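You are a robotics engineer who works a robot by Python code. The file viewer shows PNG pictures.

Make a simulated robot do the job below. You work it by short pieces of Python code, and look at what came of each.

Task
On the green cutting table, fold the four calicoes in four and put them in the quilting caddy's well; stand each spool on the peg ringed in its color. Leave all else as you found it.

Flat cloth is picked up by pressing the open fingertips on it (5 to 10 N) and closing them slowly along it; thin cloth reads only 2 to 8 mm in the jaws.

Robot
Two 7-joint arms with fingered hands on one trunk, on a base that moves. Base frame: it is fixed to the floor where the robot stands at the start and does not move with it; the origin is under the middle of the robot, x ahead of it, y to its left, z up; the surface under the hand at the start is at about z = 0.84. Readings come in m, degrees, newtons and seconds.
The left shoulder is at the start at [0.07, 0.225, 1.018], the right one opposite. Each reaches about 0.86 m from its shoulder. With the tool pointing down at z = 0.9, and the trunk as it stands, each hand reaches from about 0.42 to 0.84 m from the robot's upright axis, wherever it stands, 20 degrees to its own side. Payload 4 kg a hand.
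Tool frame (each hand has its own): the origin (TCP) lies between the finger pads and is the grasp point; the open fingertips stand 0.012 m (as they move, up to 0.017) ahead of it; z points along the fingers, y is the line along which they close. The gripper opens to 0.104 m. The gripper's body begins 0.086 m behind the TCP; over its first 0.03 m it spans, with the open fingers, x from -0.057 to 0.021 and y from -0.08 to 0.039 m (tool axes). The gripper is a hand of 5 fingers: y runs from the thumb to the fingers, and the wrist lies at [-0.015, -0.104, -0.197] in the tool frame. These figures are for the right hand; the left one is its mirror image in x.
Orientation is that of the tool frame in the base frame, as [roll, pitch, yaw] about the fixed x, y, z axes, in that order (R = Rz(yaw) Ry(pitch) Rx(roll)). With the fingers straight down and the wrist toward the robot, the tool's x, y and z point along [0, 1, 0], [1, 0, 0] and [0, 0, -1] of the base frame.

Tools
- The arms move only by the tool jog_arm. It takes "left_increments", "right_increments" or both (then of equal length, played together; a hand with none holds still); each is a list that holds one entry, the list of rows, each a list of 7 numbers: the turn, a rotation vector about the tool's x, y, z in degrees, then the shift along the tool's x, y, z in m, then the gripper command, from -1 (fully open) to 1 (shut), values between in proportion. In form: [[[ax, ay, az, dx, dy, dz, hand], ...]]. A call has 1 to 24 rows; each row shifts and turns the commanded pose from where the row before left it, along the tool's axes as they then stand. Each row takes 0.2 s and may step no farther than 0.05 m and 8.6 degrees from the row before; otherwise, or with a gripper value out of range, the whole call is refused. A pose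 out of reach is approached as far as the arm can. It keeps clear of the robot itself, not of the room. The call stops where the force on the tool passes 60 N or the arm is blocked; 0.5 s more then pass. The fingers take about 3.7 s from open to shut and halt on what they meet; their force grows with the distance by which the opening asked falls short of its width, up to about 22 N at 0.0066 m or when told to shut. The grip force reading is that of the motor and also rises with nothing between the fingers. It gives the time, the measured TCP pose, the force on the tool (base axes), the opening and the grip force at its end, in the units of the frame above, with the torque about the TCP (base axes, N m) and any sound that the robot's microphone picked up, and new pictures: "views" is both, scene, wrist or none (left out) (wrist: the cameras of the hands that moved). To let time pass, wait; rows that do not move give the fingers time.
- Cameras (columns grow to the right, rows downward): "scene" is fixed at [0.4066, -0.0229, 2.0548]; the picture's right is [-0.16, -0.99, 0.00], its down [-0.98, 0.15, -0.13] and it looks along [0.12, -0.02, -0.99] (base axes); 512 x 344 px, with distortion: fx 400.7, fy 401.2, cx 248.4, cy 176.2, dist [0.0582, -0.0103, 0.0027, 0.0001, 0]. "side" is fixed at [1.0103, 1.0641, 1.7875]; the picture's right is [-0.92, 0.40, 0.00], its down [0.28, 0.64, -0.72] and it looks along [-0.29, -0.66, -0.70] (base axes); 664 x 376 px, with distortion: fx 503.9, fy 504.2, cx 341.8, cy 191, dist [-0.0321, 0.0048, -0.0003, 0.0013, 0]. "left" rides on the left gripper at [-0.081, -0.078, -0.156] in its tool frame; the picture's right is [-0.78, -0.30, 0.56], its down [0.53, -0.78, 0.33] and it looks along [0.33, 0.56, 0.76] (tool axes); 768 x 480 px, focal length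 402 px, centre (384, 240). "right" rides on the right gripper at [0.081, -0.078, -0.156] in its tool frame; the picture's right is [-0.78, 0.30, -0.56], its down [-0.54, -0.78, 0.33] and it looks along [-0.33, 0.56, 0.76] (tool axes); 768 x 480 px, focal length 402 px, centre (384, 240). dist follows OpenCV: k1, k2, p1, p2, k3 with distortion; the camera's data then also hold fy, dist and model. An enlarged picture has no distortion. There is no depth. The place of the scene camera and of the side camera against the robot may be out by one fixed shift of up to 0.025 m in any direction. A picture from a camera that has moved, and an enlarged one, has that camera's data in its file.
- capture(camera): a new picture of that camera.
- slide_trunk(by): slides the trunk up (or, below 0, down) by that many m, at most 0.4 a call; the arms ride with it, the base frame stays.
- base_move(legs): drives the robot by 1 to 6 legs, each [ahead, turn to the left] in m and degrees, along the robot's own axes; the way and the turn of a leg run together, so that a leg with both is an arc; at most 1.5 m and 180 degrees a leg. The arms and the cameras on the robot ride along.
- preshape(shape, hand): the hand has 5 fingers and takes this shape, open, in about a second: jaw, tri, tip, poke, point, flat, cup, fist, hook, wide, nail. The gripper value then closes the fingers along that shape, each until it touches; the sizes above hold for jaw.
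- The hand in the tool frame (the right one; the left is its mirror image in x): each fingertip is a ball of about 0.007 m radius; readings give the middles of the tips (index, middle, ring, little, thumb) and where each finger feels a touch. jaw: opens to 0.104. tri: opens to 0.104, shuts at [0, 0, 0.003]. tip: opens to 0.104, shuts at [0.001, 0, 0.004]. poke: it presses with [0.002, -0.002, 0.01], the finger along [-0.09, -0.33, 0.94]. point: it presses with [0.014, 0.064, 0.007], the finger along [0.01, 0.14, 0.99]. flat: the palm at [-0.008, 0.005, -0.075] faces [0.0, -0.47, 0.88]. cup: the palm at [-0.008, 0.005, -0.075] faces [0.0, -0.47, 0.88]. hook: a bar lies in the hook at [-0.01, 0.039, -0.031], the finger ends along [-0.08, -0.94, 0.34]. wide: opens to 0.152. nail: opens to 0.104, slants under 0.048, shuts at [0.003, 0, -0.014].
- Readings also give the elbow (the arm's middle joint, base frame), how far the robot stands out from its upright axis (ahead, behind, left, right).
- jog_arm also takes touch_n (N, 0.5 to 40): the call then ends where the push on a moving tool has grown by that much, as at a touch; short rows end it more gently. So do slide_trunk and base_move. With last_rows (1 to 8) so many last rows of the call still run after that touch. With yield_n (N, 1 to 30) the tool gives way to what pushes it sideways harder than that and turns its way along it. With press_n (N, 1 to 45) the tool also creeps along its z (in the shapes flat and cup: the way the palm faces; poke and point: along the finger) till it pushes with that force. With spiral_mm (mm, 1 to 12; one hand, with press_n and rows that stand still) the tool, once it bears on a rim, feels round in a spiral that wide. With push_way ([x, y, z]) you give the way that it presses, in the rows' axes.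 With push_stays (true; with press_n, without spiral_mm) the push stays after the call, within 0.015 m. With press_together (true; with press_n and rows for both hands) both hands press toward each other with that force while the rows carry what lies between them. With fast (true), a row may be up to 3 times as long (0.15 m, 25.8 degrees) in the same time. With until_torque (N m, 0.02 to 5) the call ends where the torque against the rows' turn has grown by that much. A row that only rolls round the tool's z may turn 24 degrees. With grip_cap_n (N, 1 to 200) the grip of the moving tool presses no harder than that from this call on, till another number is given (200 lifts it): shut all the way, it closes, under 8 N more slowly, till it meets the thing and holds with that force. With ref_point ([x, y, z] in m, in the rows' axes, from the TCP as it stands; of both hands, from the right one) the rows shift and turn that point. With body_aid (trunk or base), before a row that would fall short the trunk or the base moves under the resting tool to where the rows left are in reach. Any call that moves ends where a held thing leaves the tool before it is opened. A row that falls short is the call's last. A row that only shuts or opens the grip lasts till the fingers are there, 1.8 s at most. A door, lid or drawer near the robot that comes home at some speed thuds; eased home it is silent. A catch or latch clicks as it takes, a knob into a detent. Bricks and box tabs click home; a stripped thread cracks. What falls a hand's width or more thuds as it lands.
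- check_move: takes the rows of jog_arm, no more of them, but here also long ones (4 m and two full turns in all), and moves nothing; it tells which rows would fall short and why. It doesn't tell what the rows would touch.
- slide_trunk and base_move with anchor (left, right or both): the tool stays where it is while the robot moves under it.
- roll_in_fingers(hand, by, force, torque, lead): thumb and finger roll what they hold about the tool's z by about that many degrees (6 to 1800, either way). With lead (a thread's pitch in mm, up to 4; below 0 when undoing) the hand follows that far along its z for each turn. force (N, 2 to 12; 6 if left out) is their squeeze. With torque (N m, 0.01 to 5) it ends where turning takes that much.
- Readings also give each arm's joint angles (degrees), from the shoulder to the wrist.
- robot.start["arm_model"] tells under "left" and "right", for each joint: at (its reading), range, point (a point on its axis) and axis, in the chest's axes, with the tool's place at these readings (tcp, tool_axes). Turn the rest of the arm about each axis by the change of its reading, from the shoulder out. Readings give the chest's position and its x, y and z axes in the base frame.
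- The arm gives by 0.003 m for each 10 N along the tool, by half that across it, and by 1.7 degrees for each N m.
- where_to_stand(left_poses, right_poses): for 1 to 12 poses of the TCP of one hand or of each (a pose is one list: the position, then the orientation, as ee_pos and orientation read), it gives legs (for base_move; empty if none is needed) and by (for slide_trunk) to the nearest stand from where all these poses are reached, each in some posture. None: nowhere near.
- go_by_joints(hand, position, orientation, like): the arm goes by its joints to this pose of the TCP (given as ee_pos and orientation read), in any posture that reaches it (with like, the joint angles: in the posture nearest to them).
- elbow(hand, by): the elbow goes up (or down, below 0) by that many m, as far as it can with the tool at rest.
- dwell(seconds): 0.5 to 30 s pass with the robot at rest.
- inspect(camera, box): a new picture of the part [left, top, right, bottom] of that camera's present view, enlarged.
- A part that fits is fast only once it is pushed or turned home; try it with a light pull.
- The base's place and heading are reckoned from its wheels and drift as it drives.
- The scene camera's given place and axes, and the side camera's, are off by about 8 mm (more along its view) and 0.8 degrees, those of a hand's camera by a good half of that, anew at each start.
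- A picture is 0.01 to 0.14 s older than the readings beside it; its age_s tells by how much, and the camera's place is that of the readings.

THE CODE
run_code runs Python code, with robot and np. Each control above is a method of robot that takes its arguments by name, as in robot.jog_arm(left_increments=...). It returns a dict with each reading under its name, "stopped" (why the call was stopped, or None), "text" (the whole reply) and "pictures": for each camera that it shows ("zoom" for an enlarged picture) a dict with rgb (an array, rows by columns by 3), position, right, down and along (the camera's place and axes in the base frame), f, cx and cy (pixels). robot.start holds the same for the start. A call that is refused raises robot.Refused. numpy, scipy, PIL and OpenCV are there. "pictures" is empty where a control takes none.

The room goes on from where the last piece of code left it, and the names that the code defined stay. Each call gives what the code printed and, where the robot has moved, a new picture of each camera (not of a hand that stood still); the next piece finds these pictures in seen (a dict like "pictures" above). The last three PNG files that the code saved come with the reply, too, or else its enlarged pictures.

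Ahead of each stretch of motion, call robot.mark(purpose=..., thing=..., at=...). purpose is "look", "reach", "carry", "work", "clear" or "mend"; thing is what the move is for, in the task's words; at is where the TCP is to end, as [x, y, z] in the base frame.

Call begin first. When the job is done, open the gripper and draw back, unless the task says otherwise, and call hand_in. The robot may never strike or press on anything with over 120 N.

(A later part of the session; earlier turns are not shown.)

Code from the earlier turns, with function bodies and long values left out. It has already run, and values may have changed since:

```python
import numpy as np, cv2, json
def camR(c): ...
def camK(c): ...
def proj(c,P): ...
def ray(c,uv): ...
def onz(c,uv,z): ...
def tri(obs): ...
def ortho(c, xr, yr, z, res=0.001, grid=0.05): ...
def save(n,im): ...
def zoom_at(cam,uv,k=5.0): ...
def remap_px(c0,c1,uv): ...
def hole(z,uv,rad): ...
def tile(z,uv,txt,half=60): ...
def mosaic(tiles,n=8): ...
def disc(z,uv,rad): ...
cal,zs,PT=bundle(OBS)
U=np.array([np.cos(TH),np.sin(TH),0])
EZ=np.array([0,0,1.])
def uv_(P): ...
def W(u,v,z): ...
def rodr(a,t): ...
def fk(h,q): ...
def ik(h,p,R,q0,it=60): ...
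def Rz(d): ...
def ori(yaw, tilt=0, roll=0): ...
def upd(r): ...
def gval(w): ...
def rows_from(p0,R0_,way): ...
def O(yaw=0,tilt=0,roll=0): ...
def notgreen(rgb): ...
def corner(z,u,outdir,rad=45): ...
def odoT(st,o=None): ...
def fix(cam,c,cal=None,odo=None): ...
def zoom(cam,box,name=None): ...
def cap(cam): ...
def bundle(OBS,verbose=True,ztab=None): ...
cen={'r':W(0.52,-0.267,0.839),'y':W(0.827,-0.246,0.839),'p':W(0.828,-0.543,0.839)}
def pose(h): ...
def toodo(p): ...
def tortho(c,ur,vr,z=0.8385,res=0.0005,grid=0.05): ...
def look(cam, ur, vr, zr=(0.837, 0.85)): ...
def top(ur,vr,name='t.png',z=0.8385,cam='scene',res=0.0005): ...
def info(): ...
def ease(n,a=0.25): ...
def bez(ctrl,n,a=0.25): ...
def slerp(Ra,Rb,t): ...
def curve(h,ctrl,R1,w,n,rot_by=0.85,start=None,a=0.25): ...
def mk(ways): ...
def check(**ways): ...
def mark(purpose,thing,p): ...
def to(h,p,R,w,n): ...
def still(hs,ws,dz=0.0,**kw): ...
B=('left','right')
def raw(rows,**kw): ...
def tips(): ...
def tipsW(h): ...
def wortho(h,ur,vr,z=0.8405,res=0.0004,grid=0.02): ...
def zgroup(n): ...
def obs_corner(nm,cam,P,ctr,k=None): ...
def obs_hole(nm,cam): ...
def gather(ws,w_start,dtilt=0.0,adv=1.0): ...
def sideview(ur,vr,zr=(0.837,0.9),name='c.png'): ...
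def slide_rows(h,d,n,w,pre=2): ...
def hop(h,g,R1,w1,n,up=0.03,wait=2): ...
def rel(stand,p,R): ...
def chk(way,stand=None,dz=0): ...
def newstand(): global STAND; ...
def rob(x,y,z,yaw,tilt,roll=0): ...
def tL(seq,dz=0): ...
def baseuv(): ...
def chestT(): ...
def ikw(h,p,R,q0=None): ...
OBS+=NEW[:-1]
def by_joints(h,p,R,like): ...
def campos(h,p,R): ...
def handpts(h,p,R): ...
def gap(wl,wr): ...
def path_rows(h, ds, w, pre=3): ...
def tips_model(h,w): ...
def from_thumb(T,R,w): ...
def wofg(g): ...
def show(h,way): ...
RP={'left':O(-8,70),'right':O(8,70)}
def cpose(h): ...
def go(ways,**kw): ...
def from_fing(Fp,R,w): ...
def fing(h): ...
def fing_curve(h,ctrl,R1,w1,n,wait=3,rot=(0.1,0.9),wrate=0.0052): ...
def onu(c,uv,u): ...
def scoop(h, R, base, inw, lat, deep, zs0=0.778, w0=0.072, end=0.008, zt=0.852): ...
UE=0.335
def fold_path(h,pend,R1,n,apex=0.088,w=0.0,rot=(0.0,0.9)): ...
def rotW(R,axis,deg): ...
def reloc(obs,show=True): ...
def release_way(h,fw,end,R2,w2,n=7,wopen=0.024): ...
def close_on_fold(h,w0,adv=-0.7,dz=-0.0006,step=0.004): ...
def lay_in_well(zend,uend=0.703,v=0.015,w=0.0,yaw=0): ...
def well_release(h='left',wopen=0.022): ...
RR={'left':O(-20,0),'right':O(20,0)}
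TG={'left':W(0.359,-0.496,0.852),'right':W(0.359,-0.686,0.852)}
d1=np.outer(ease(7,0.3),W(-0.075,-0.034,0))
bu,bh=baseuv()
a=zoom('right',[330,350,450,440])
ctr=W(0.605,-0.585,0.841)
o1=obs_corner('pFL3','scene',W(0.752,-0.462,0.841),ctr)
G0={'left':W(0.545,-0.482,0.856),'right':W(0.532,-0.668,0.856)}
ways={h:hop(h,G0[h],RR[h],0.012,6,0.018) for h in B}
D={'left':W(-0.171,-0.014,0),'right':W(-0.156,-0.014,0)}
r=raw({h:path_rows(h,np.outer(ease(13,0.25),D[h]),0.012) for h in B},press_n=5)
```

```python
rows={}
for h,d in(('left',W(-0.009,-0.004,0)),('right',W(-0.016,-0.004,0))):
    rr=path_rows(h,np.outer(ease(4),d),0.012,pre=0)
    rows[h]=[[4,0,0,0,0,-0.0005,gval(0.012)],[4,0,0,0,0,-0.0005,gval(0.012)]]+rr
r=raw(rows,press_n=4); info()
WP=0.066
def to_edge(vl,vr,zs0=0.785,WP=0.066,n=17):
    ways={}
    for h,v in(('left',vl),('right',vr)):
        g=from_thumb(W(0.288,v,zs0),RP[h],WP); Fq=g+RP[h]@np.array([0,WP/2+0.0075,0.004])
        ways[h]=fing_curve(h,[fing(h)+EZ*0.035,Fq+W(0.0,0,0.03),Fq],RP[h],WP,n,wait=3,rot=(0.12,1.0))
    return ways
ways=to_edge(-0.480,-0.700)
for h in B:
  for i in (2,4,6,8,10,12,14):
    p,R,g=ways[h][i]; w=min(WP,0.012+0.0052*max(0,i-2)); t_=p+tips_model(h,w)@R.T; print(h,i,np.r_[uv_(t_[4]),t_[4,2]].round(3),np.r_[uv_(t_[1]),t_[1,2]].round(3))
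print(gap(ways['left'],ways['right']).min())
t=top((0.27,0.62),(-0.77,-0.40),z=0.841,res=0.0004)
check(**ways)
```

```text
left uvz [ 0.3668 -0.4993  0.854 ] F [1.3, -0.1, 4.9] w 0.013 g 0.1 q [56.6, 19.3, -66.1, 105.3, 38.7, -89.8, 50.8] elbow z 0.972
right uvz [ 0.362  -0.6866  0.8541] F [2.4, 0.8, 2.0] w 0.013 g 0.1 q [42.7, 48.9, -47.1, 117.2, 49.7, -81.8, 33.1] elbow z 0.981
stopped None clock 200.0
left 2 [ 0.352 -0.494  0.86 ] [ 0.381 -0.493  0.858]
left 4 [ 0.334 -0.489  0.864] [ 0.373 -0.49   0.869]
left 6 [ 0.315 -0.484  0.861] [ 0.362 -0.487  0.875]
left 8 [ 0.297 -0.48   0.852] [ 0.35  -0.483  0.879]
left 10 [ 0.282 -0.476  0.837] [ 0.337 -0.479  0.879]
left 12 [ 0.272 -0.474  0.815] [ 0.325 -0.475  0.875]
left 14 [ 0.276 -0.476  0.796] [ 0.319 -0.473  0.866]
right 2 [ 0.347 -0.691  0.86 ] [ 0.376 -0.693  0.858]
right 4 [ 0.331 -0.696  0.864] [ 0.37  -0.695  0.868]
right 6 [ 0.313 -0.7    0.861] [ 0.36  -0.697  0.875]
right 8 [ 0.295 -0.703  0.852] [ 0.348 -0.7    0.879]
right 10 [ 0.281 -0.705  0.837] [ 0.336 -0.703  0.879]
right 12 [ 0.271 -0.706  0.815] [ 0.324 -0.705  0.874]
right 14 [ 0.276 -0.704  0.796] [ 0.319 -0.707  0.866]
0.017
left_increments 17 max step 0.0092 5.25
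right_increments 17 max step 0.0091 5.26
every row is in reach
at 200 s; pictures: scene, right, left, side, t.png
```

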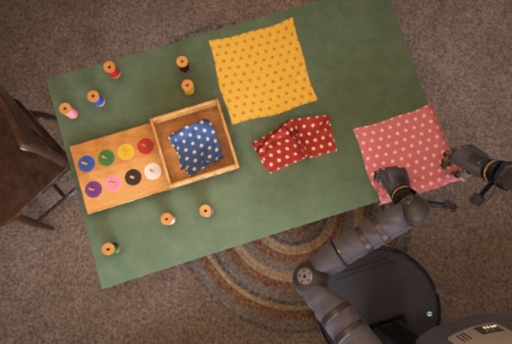

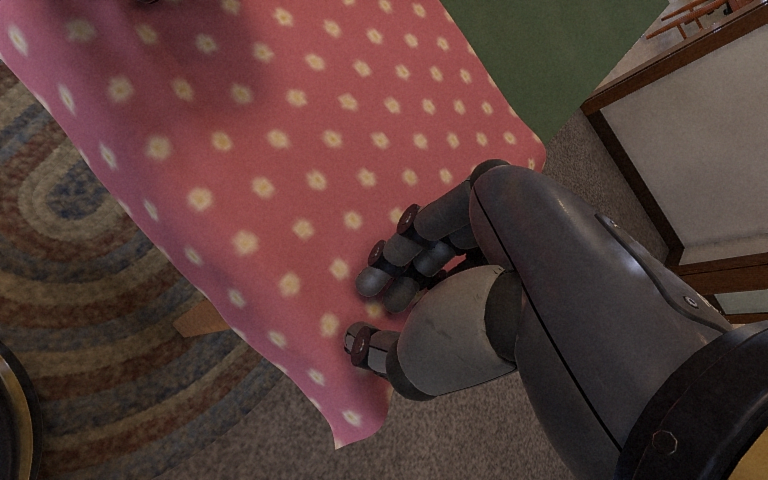

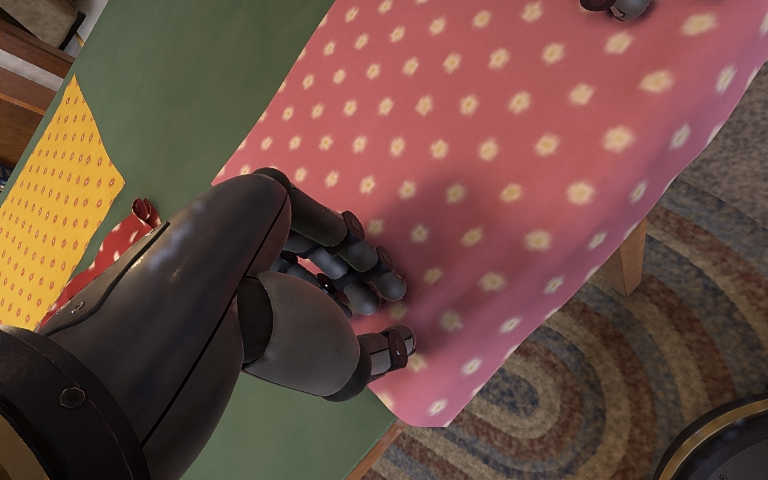

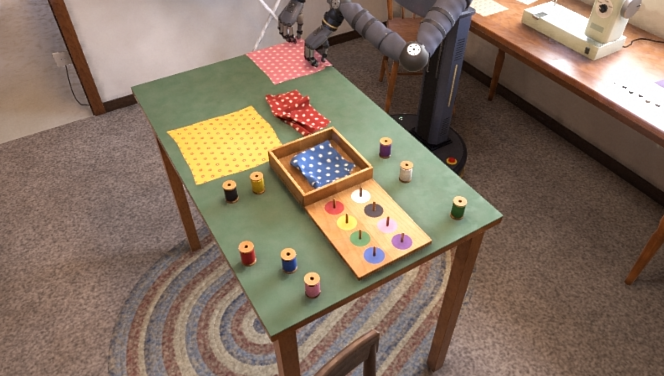

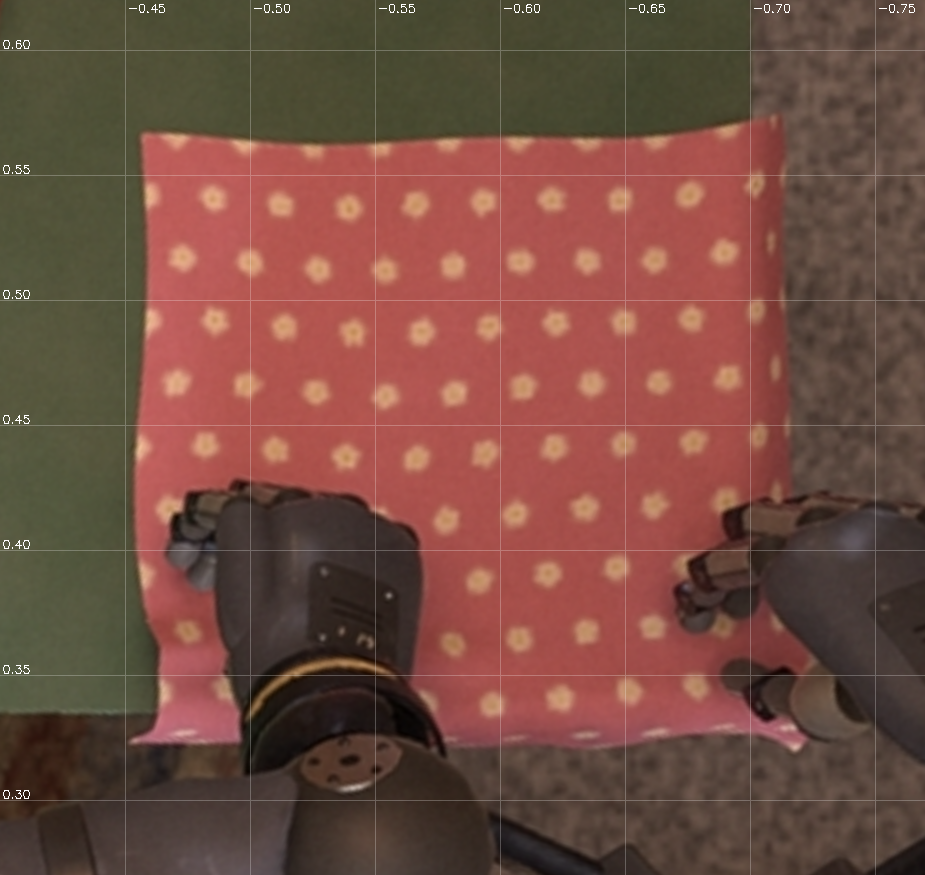

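```python
ways=to_edge(-0.483,-0.694,zs0=0.780,WP=0.072,n=17)
if check(**ways):
    mark('reach','pink calico',W(0.33,-0.694,0.86))
    r=go(ways); info()
    t=top((0.27,0.62),(-0.77,-0.40),z=0.841,res=0.0004)
```

```text
left_increments 17 max step 0.0097 5.25
right_increments 17 max step 0.0096 5.26
every row is in reach
left uvz [ 0.3009 -0.4847  0.8198] F [0.0, 0.6, 2.1] w 0.0715 g 0.0 q [30.5, 26.4, -99.6, 105.8, -80.3, -88.1, 104.7] elbow z 0.876
right uvz [ 0.3003 -0.6923  0.8217] F [2.8, 1.6, 1.0] w 0.073 g 0.2 q [-18.5, 44.1, -37.3, 114.4, -109.3, -51.2, 130.8] elbow z 0.902
stopped None clock 205.0
at 205 s; pictures: scene, right, left, side, t.png
```

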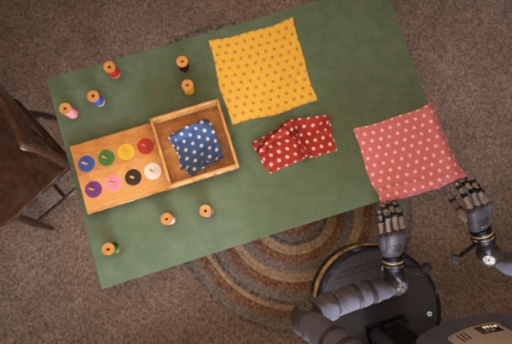

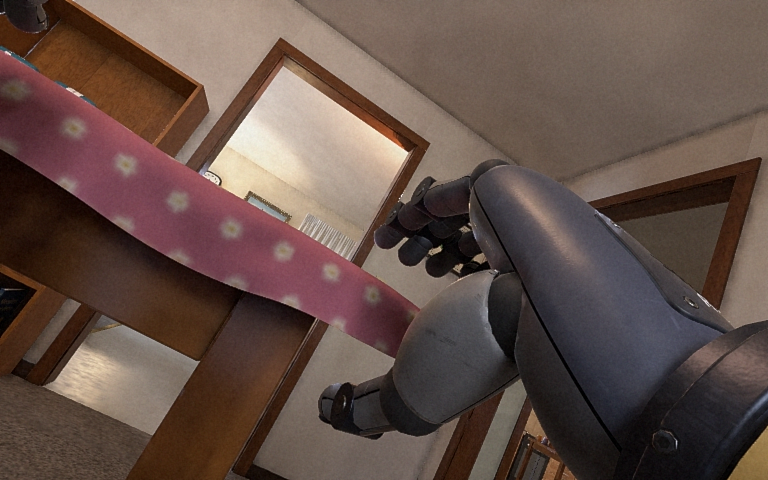

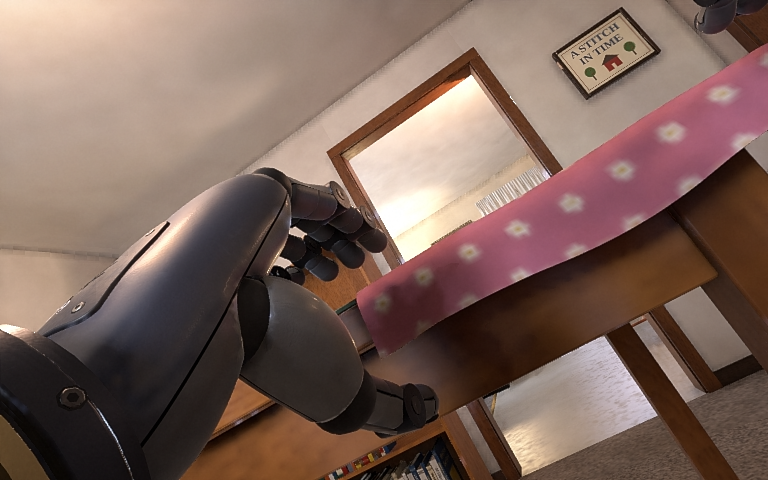

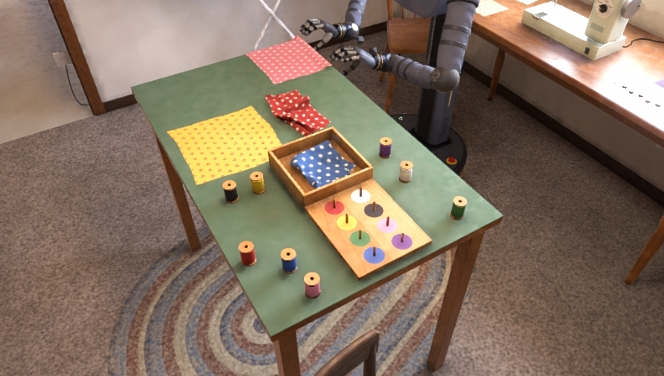

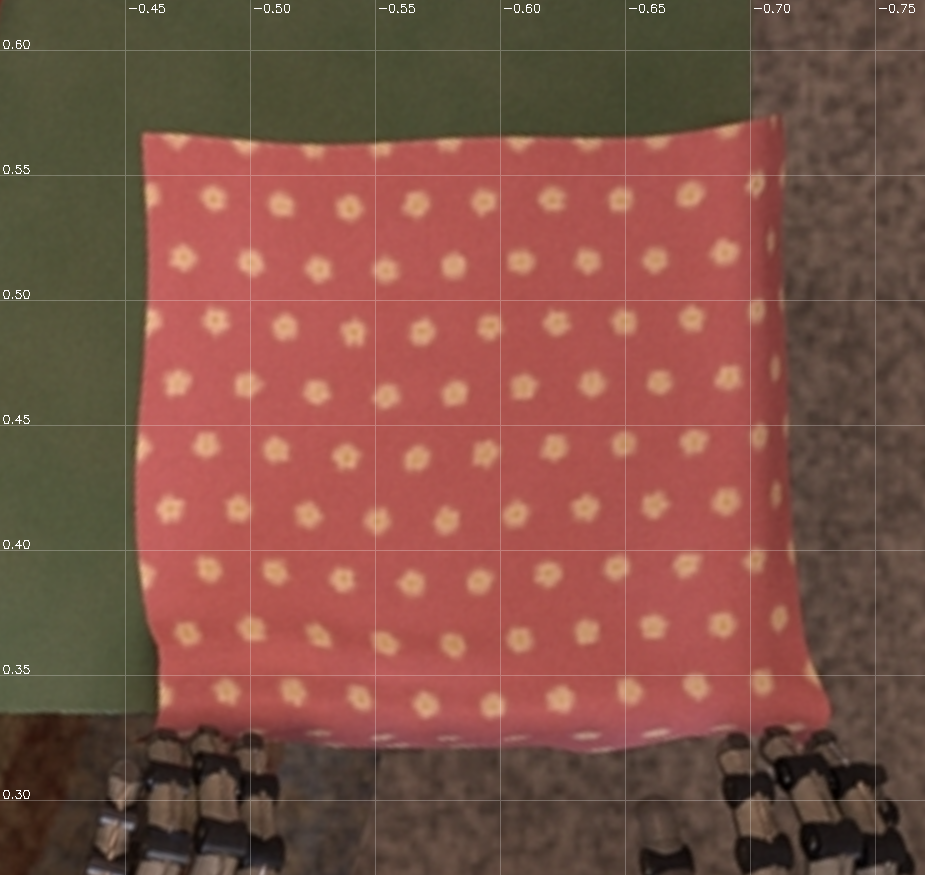

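```python
import inspect as _i
info()
```

```text
left uvz [ 0.3009 -0.4847  0.8198] F [0.0, 0.6, 2.1] w 0.0715 g 0.0 q [30.5, 26.4, -99.6, 105.8, -80.3, -88.1, 104.7] elbow z 0.876
right uvz [ 0.3003 -0.6923  0.8217] F [2.8, 1.6, 1.0] w 0.073 g 0.2 q [-18.5, 44.1, -37.3, 114.4, -109.3, -51.2, 130.8] elbow z 0.902
stopped None clock 205.0
at 205 s; pictures: none, as the robot has not moved
```

```python
ways={'left':scoop('left',RP['left'],W(UE,-0.484,0),U,0,0.010,zs0=0.780,end=0.004),'right':scoop('right',RP['right'],W(UE,-0.693,0),U,0,0.011,zs0=0.780,end=0.004)}
print(len(ways['left']),check(**ways))
mark('reach','pink calico',ways['left'][-1][0])
r=go(ways); info()
sideview((0.27,0.62),(-0.78,-0.40),(0.78,0.9))
```

```text
left_increments 19 max step 0.016 0.39
right_increments 19 max step 0.0164 0.29
every row is in reach
19 True
STOPPED stopped in row 19 (right hand): the force on the tool passed its limit at 74 N (the readings are from after the stop); the commanded pose is now the measured one
  > stops so far: 1, the hardest at 74 N
  > stopped in row 19 (right hand): the force on the tool passed its limit at 74 N (the readings are from after the stop); the commanded pose is now the measured one
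left uvz [ 0.327  -0.4834  0.8603] F [-0.3, 0.1, 0.0] w 0.0 g 22.0 q [34.8, 27.8, -96.8, 111.1, -75.3, -85.7, 100.7] elbow z 0.891
right uvz [ 0.3266 -0.6928  0.8602] F [4.4, 1.2, 2.0] w 0.0 g 22.2 q [-16.0, 44.5, -33.7, 119.2, -102.1, -45.9, 124.8] elbow z 0.901
stopped stopped in row 19 (right hand): the force on the tool passed its limit at 74 N (the readings are from after the stop); the commanded pose is now the measured one clock 210.0
at 210 s; hardest force stop 74 N; pictures: scene, right, left, side, c.png
```

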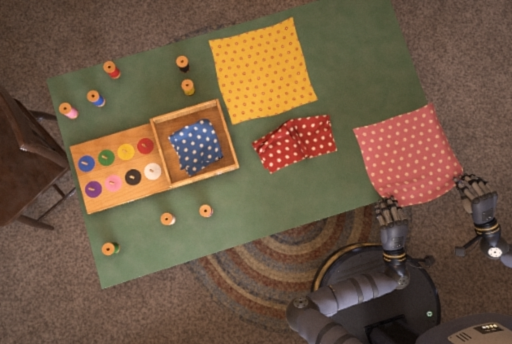

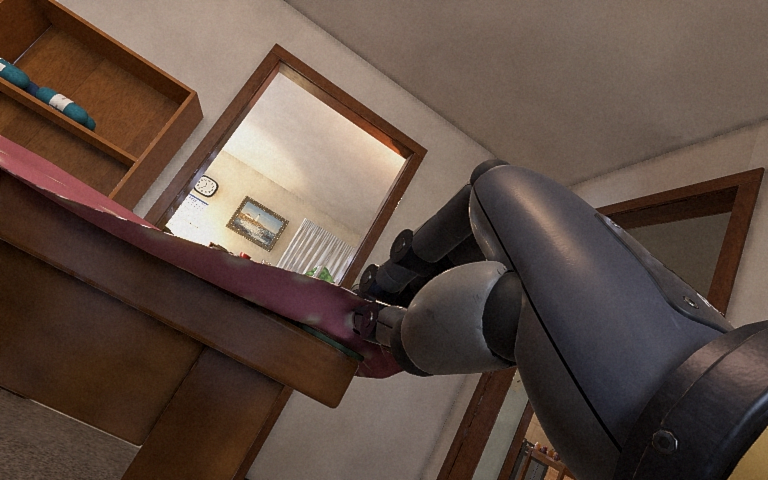

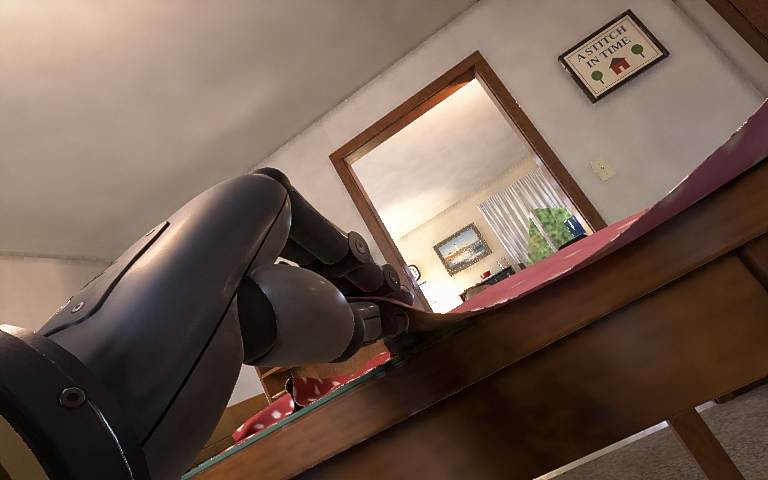

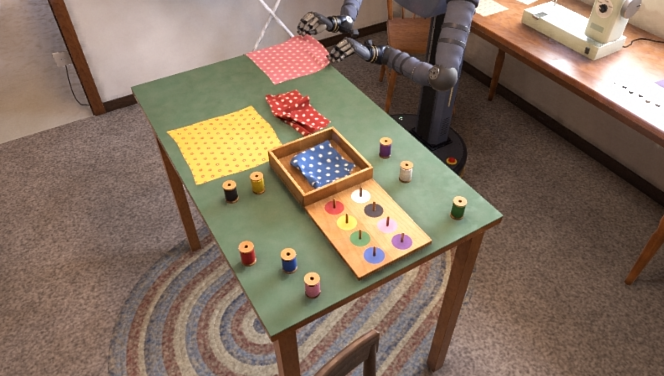

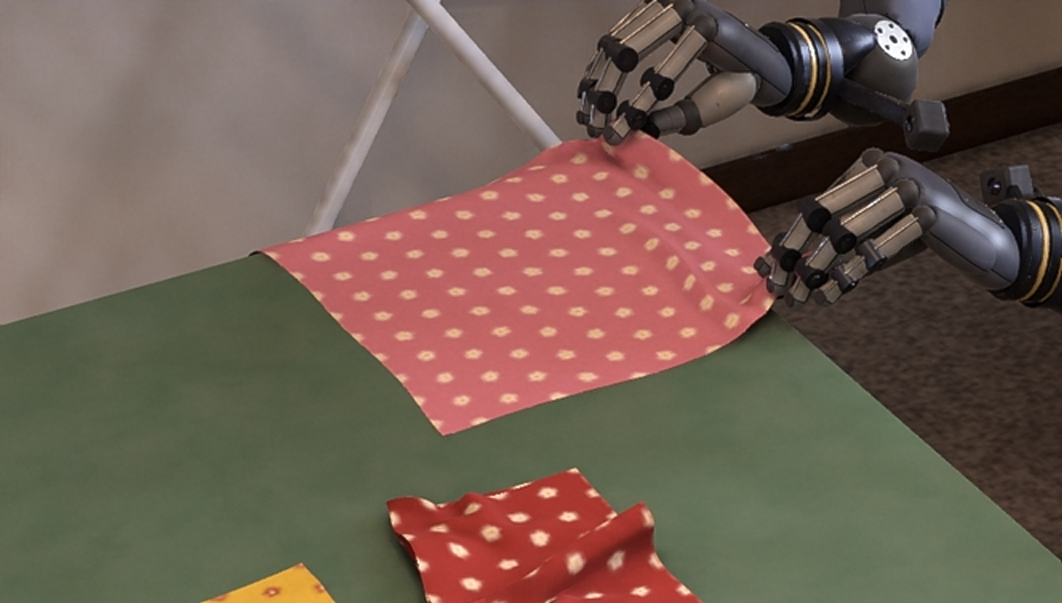

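```python
print(r['text'])
top((0.22,0.62),(-0.80,-0.40),z=0.842)
z1=zoom('right',[280,220,520,400]); save('a.png',z1['rgb'])
z2=zoom('left',[280,220,520,400]); save('b.png',z2['rgb'])
for h in('left','right'): print(h,[np.r_[uv_(t),t[2]].round(4) for t in tipsW(h)])
```

```text
clock: 210.0
left_ee_pos: [0.3885, -0.4405, 0.8603]
left_orientation: [110.2, -0.1, 90.2]
left_contact_force: [-0.3, 0.1, 0.0]
left_ft_torque: [-0.31, -0.21, -0.07]
left_width: 0.0
left_grip_force: 22.0
left_shape: jaw
left_fingertips: [[-0.0063, 0.0052, 0.0053], [0.0099, 0.0029, 0.0038], [0.0279, 0.0001, 0.0012], [0.0431, 0.002, -0.0122], [-0.0005, -0.0042, 0.0039]]
left_joint angles: [34.8, 27.8, -96.8, 111.1, -75.3, -85.7, 100.7]
left_elbow: [0.127, -0.125, 0.891]
right_ee_pos: [0.4184, -0.6477, 0.8602]
right_orientation: [109.7, 0.1, 106.4]
right_contact_force: [4.4, 1.2, 2.0]
right_ft_torque: [-0.13, -0.09, -0.01]
right_width: 0.0
right_grip_force: 22.2
right_shape: jaw
right_fingertips: [[0.0069, 0.003, 0.004], [-0.0118, 0.0, 0.0033], [-0.0285, -0.0002, 0.0], [-0.0429, 0.0012, -0.0118], [0.0004, -0.004, 0.0032]]
right_joint angles: [-16.0, 44.5, -33.7, 119.2, -102.1, -45.9, 124.8]
right_elbow: [0.033, -0.959, 0.901]
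left joints allow a turn about the tool's z of: [180.0, -130.0]
right joints allow a turn about the tool's z of: [130.0, -250.0]
trunk travel left (down, up): [-0.635, 0.305]
robot x, y, heading: [-0.0548, -0.5184, 8.9]
stands out: [0.47, 0.27, 0.42, 0.53]
chest position: [-0.0671, -0.5211, 1.1414]
chest axes: [[0.988, 0.1543, 0.011], [-0.1543, 0.988, 0.0001], [-0.0109, -0.0018, 0.9999]]
stops so far: 1, the hardest at 74 N
stopped in row 19 (right hand): the force on the tool passed its limit at 74 N (the readings are from after the stop); the commanded pose is now the measured one
left [array([ 0.3328, -0.4906,  0.8633]), array([ 0.3329, -0.4743,  0.8617]), array([ 0.3321, -0.456 ,  0.86  ]), array([ 0.3224, -0.4392,  0.8665]), array([ 0.3291, -0.4842,  0.855 ])]
right [array([ 0.3303, -0.6853,  0.8617]), array([ 0.3313, -0.704 ,  0.8591]), array([ 0.3305, -0.721 ,  0.8601]), array([ 0.322 , -0.7367,  0.8654]), array([ 0.3281, -0.6922,  0.8554])]
at 210 s; pictures: t.png, a.png, b.png
```

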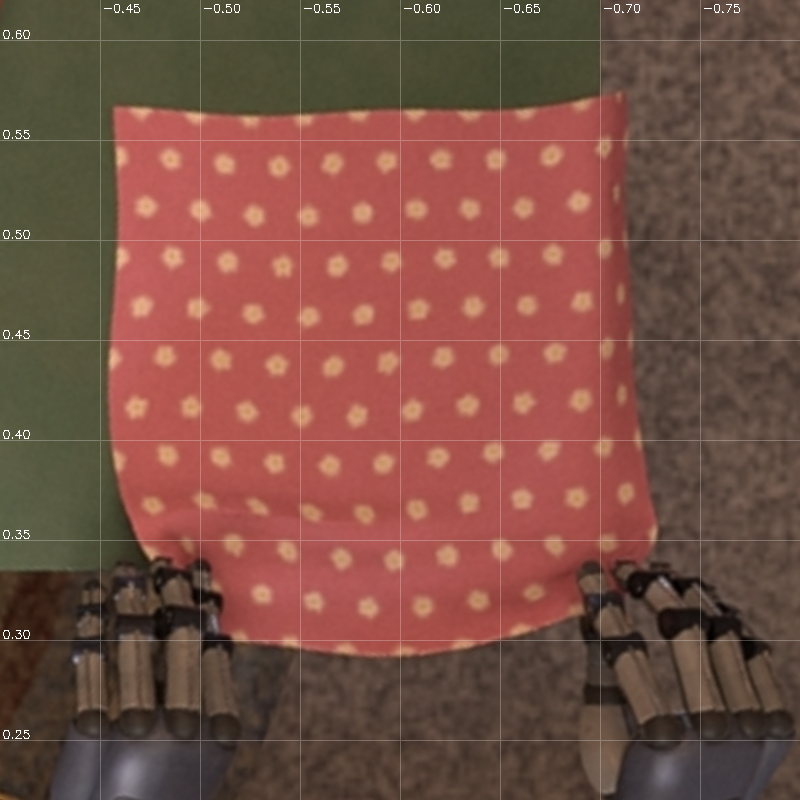

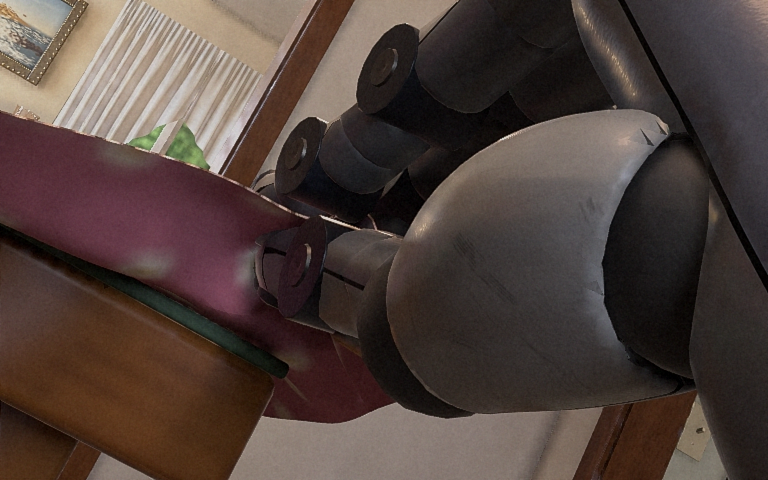

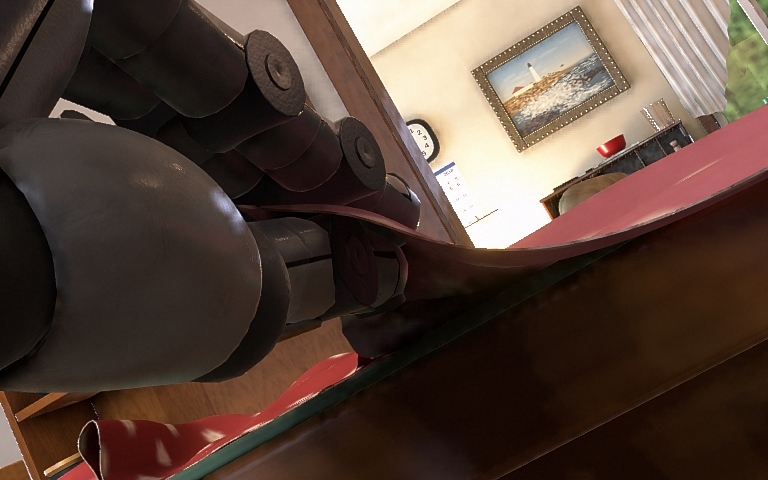

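```python
PE={'left':W(0.539,-0.4815,0.864),'right':W(0.549,-0.693,0.864)}
RE={'left':O(-8,-22,-7),'right':O(4,-22,7)}
ways={h:fold_path(h,PE[h],RE[h],22) for h in PE}
ok=check(**ways); print(ok, gap(ways['left'],ways['right']))
if ok:
    mark('work','pink calico',PE['left'])
    r=go(ways); info()
    top((0.36,0.66),(-0.78,-0.40),z=0.842)
    sideview((0.36,0.62),(-0.76,-0.42),(0.83,0.92))
```

```text
left_increments 22 max step 0.0142 4.65
right_increments 22 max step 0.0148 4.67
every row is in reach
True [0.042 0.043 0.043 0.044 0.044 0.044 0.044 0.044 0.044 0.044 0.043 0.043 0.042 0.042 0.041 0.04  0.04  0.039 0.038 0.037 0.037 0.037]
  > stops so far: 1, the hardest at 74 N
left uvz [ 0.5393 -0.4812  0.8642] F [-1.8, -2.3, -0.6] w 0.0 g 22.1 q [72.6, -0.2, -56.5, 40.3, 52.3, -80.9, 28.2] elbow z 1.051
right uvz [ 0.5485 -0.6937  0.864 ] F [1.8, 3.8, -0.6] w 0.0 g 22.0 q [66.5, 20.6, -46.2, 52.1, 52.2, -85.3, 19.2] elbow z 1.027
stopped None clock 215.6
at 217 s; pictures: scene, right, left, side, t.png, c.png
```

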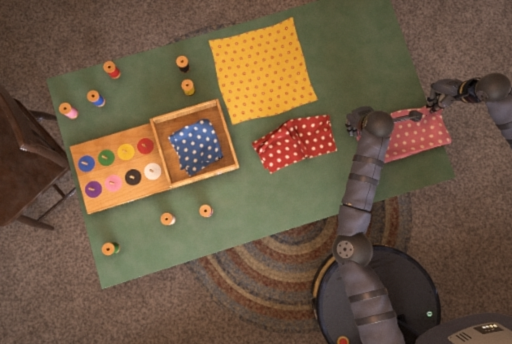

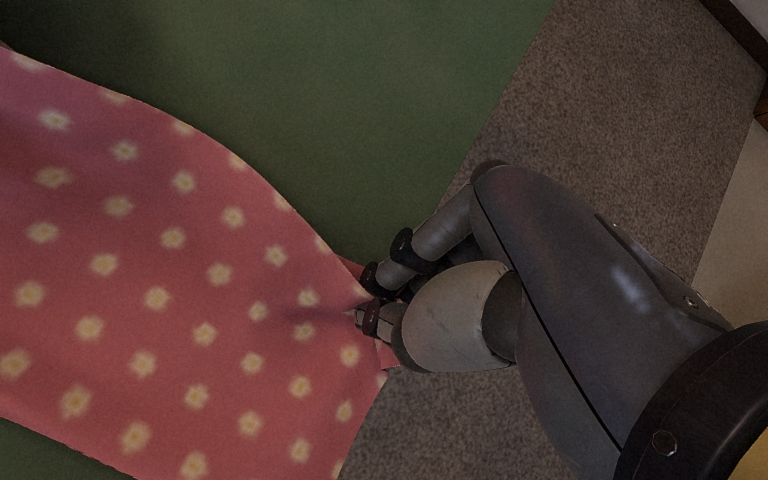

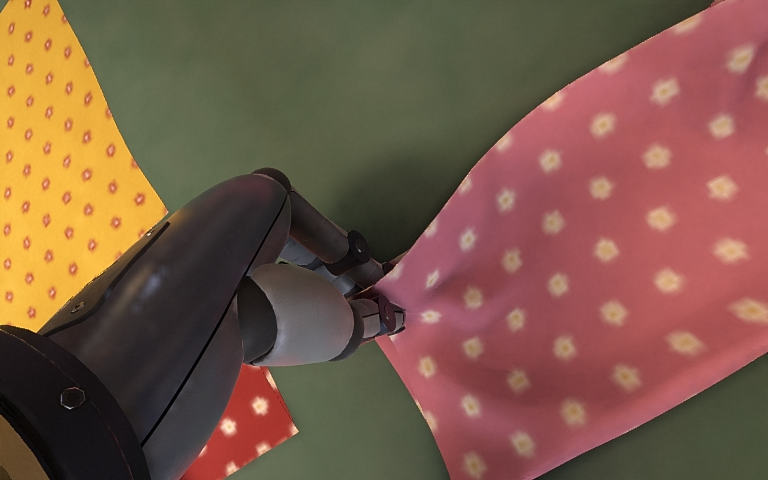

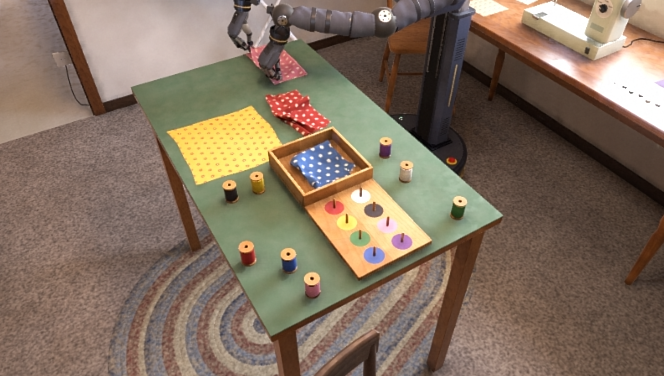

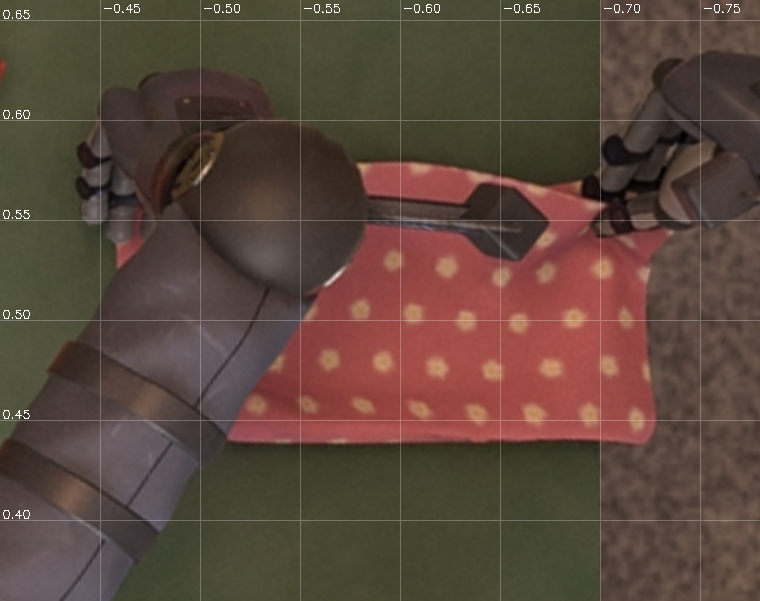

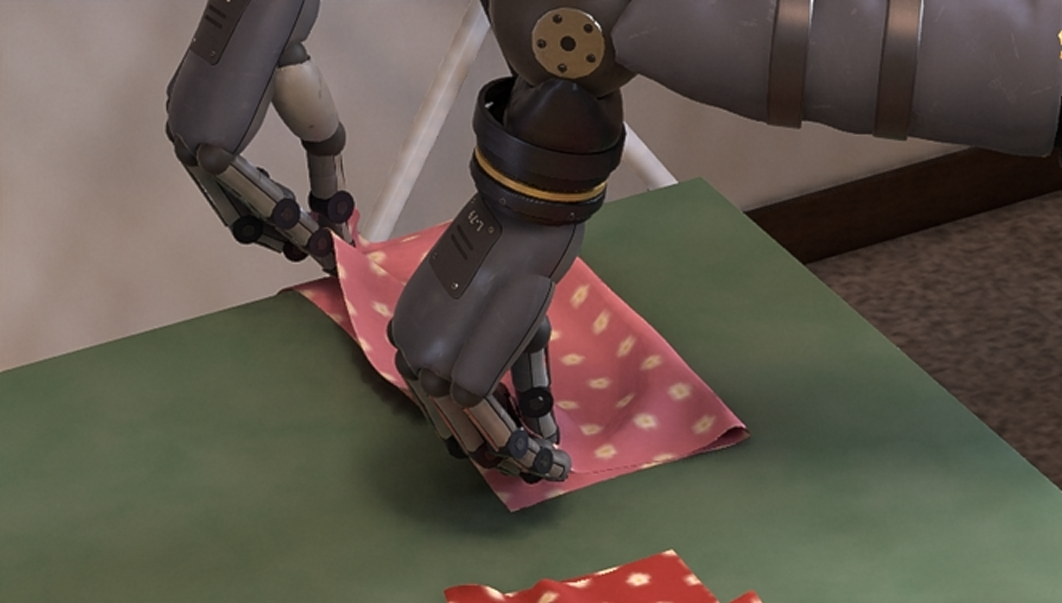

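```python
a=wortho('left',(0.40,0.62),(-0.72,-0.42),z=0.843); b=wortho('right',(0.40,0.62),(-0.76,-0.46),z=0.843)
save('a.png',a); save('b.png',b)
cl=fix('left',cap('left')); cr=fix('right',cap('right')); 
# flower on the far edge seen by both cameras
for pl,pr in(((552,98),(183,127)),((612,66),(115,97))):
    try:
        P=tri([cl,cr],[pl,pr]); print(P)
    except Exception as e: print(e)
```

```text
tri() takes 1 positional argument but 2 were given
tri() takes 1 positional argument but 2 were given
at 221 s; pictures: a.png, b.png
```

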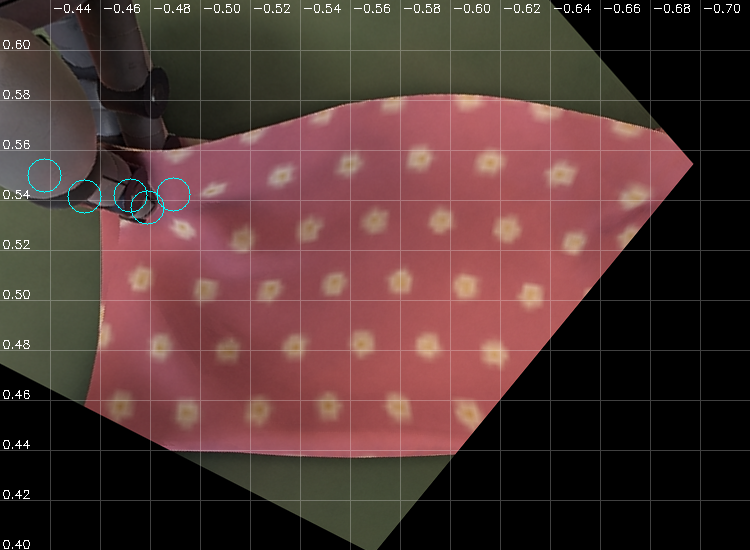

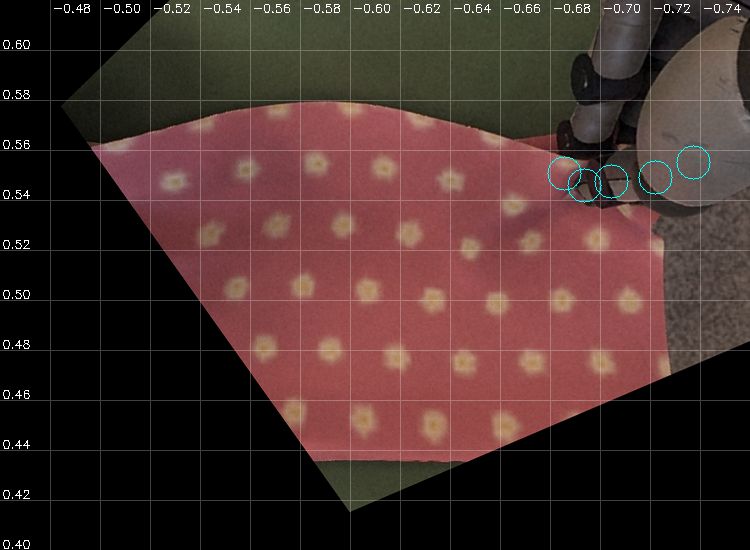

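```python
def release_way2(h,fw,end,R2,w2,back=0.0,n=8,wopen=0.024,dz=-0.001):
    p,R=cpose(h); side=np.cross(EZ,fw); w=[]
    if abs(back)>1e-4:
        w=[(p-fw*back*f+EZ*dz*f,R,gval(0)) for f in(0.3,0.75,1.0)]; p=w[-1][0]
    w+=[(p,R,gval(wopen))]*3+[(p+fw*a+EZ*b,rotW(R,side,-t),gval(wopen)) for a,b,t in((0.003,0.002,1),(0.010,0.005,3),(0.019,0.010,6),(0.027,0.018,9),(0.033,0.030,12))]
    return w+curve(h,[w[-1][0]+EZ*0.03,end],R2,w2,n,rot_by=1.0,start=(w[-1][0],w[-1][1]))
ways={'left':release_way2('left',U,W(0.56,-0.35,0.96),O(-42,-2),0.035,back=0.013,n=9),
      'right':release_way2('right',U,W(0.60,-0.77,0.94),O(38,14),0.05,back=0.011,n=9)}
ok=check(**ways); print(ok, gap(ways['left'],ways['right']).min())
if ok:
    mark('clear','pink calico',ways['left'][-1][0])
    r=go(ways); info()
    top((0.36,0.66),(-0.78,-0.40),z=0.842)
    sideview((0.36,0.62),(-0.76,-0.42),(0.83,0.92))
```

```text
left_increments 20 max step 0.0206 4.04
right_increments 20 max step 0.0136 4.66
every row is in reach
True 0.038
  > stops so far: 1, the hardest at 74 N
left uvz [ 0.5598 -0.35    0.9598] F [0.7, -3.9, 0.1] w 0.0359 g 0.0 q [71.9, 23.6, -49.6, 63.7, 67.3, -76.3, -13.3] elbow z 1.056
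right uvz [ 0.6004 -0.7697  0.941 ] F [2.1, 0.2, 0.8] w 0.0495 g 0.1 q [61.7, 34.1, -34.2, 58.7, 75.1, -63.7, -33.4] elbow z 1.021
stopped None clock 228.5
at 228 s; pictures: scene, right, left, side, t.png, c.png
```

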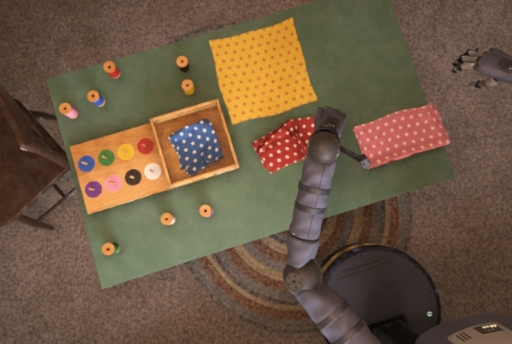

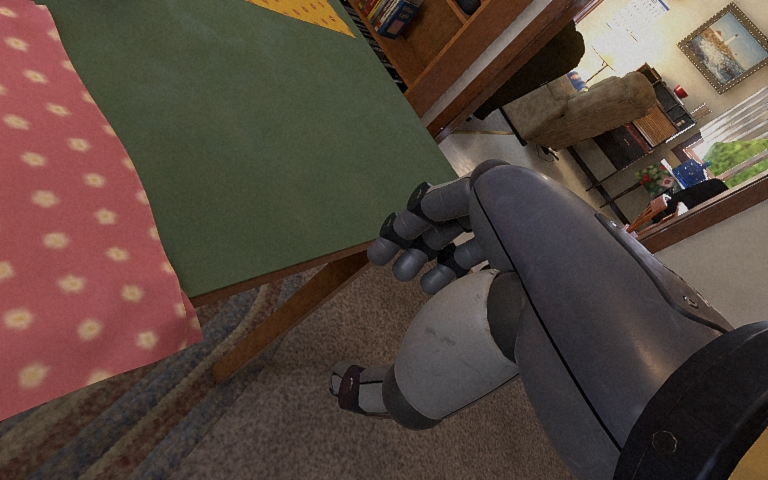

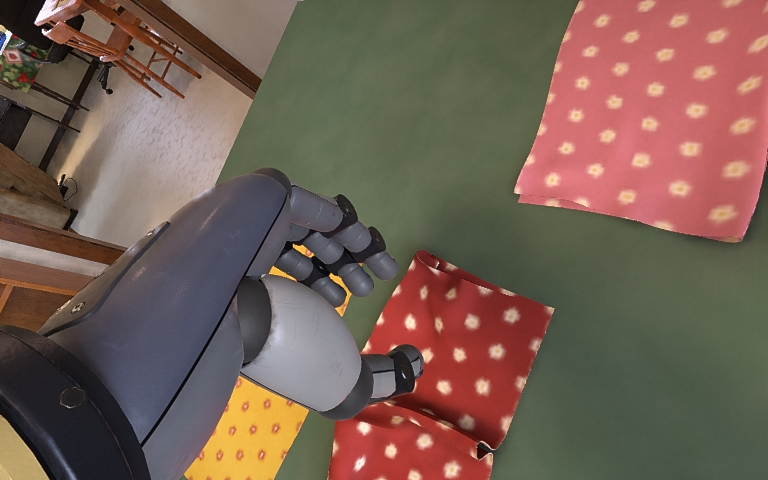

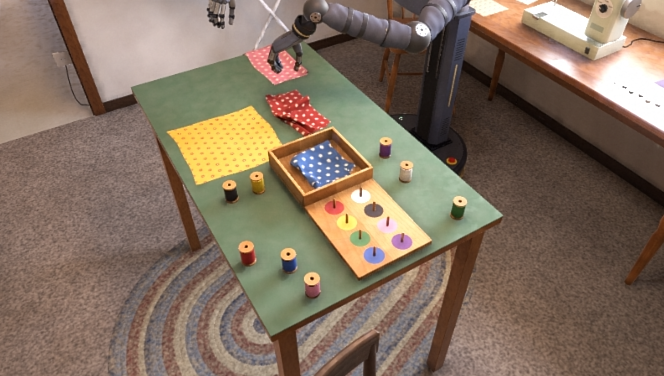

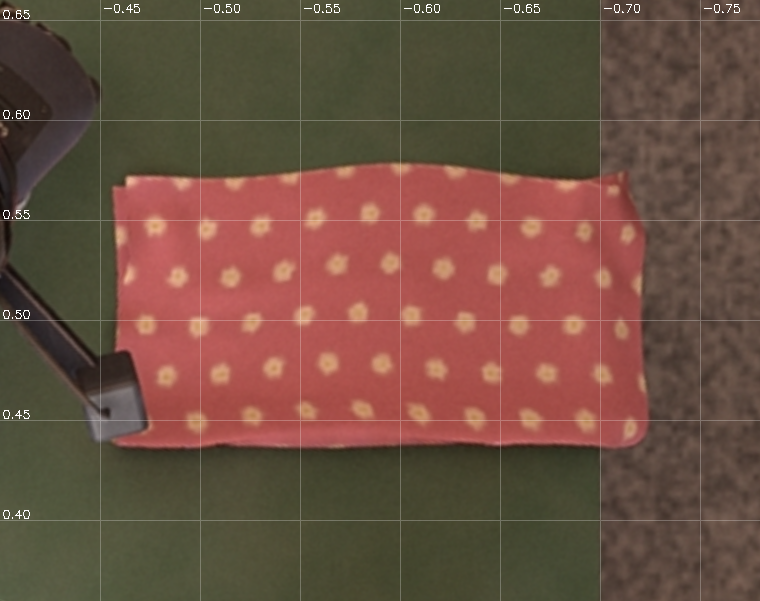

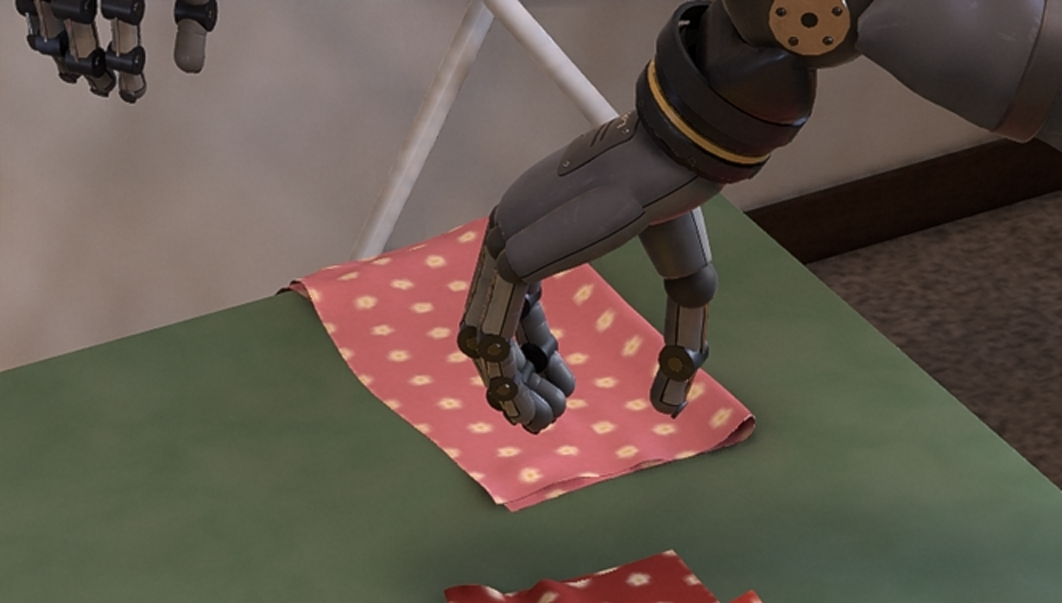

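```python
print(baseuv())
print([k for k in PT])
print([ (o[0],o[1]) if isinstance(o,tuple) else None for o in OBS[-5:]])
```

```text
(array([-0.1229, -0.4963]), np.float64(0.5673472497705818))
['bFL', 'bNL', 'd_black', 'd_blue', 'd_green', 'd_pink', 'd_purple', 'd_red', 'd_white', 'd_yellow', 'h_black', 'h_blue', 'h_green', 'h_pink', 'h_purple', 'h_red', 'h_white', 'h_yellow', 'pFL', 'pFR', 'pNL', 'pNR', 'rFL', 'rFR', 'rNL', 'tFL', 'tNL', 'tNR', 'wFL', 'wFR', 'wNL', 'wNR', 'yFL', 'yFR', 'yNL', 'yNR', 'rNR', 'rFL2', 'rFR2', 'rNL2', 'lFR', 'lNL', 'lNR', 'pFL3']
[('lNL', 'left'), ('lNR', 'left'), ('lNL', 'scene'), ('lNR', 'scene'), ('lFR', 'scene')]
at 228 s; pictures: none, as the robot has not moved
```

```python
mark('reach','pink calico',W(0.505,-0.74,0.82))
r=upd(robot.base_move(legs=[[0.183,-0.3]],anchor='both')); print(r['stopped']); newstand(); info(); print(baseuv())
for n in ['tNR','yNR','yNL','yFR','wNR','wFR','wNL','wFL']:
    print(n,np.r_[uv_(PT[n]),PT[n][2]].round(4),[proj(fix(h,cap(h)),PT[n])[0].round() for h in('left','right')])
save('a.png',cap('left')['rgb']); save('b.png',cap('right')['rgb'])
```

```text
None
left uvz [ 0.5674 -0.351   0.9594] F [2.0, -0.6, -1.2] w 0.0359 g 0.1 q [57.7, 45.7, -46.4, 116.6, 67.6, -82.4, 15.4] elbow z 1.023
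right uvz [ 0.6086 -0.7696  0.9399] F [1.1, -0.1, 1.8] w 0.0495 g 0.0 q [31.5, 63.0, -23.8, 110.8, 78.4, -56.8, -8.3] elbow z 1.016
stopped None clock 232.8
(array([ 0.065 , -0.4972]), np.float64(0.2673472497705811))
tNR [ 0.3352 -0.7005  0.8395] [array([1201., -198.]), array([-1572.,   842.])]
yNR [ 0.6861 -0.3839  0.8405] [array([373., 256.]), array([158., -24.])]
yNL [ 0.6892 -0.1077  0.8405] [array([250., 560.]), array([  58., -204.])]
yFR [ 0.9647 -0.392   0.8405] [array([222., 199.]), array([355.,  38.])]
wNR [ 0.5547 -0.0872  0.8966] [array([288., 820.]), array([-162., -425.])]
wFR [ 0.7634 -0.0873  0.8966] [array([138., 543.]), array([ 136., -230.])]
wNL [0.5546 0.1208 0.8966] [array([ 114., 1301.]), array([-225., -553.])]
wFL [0.7633 0.1208 0.8966] [array([ 25., 808.]), array([  70., -333.])]
at 233 s; pictures: scene, right, left, side, a.png, b.png
```

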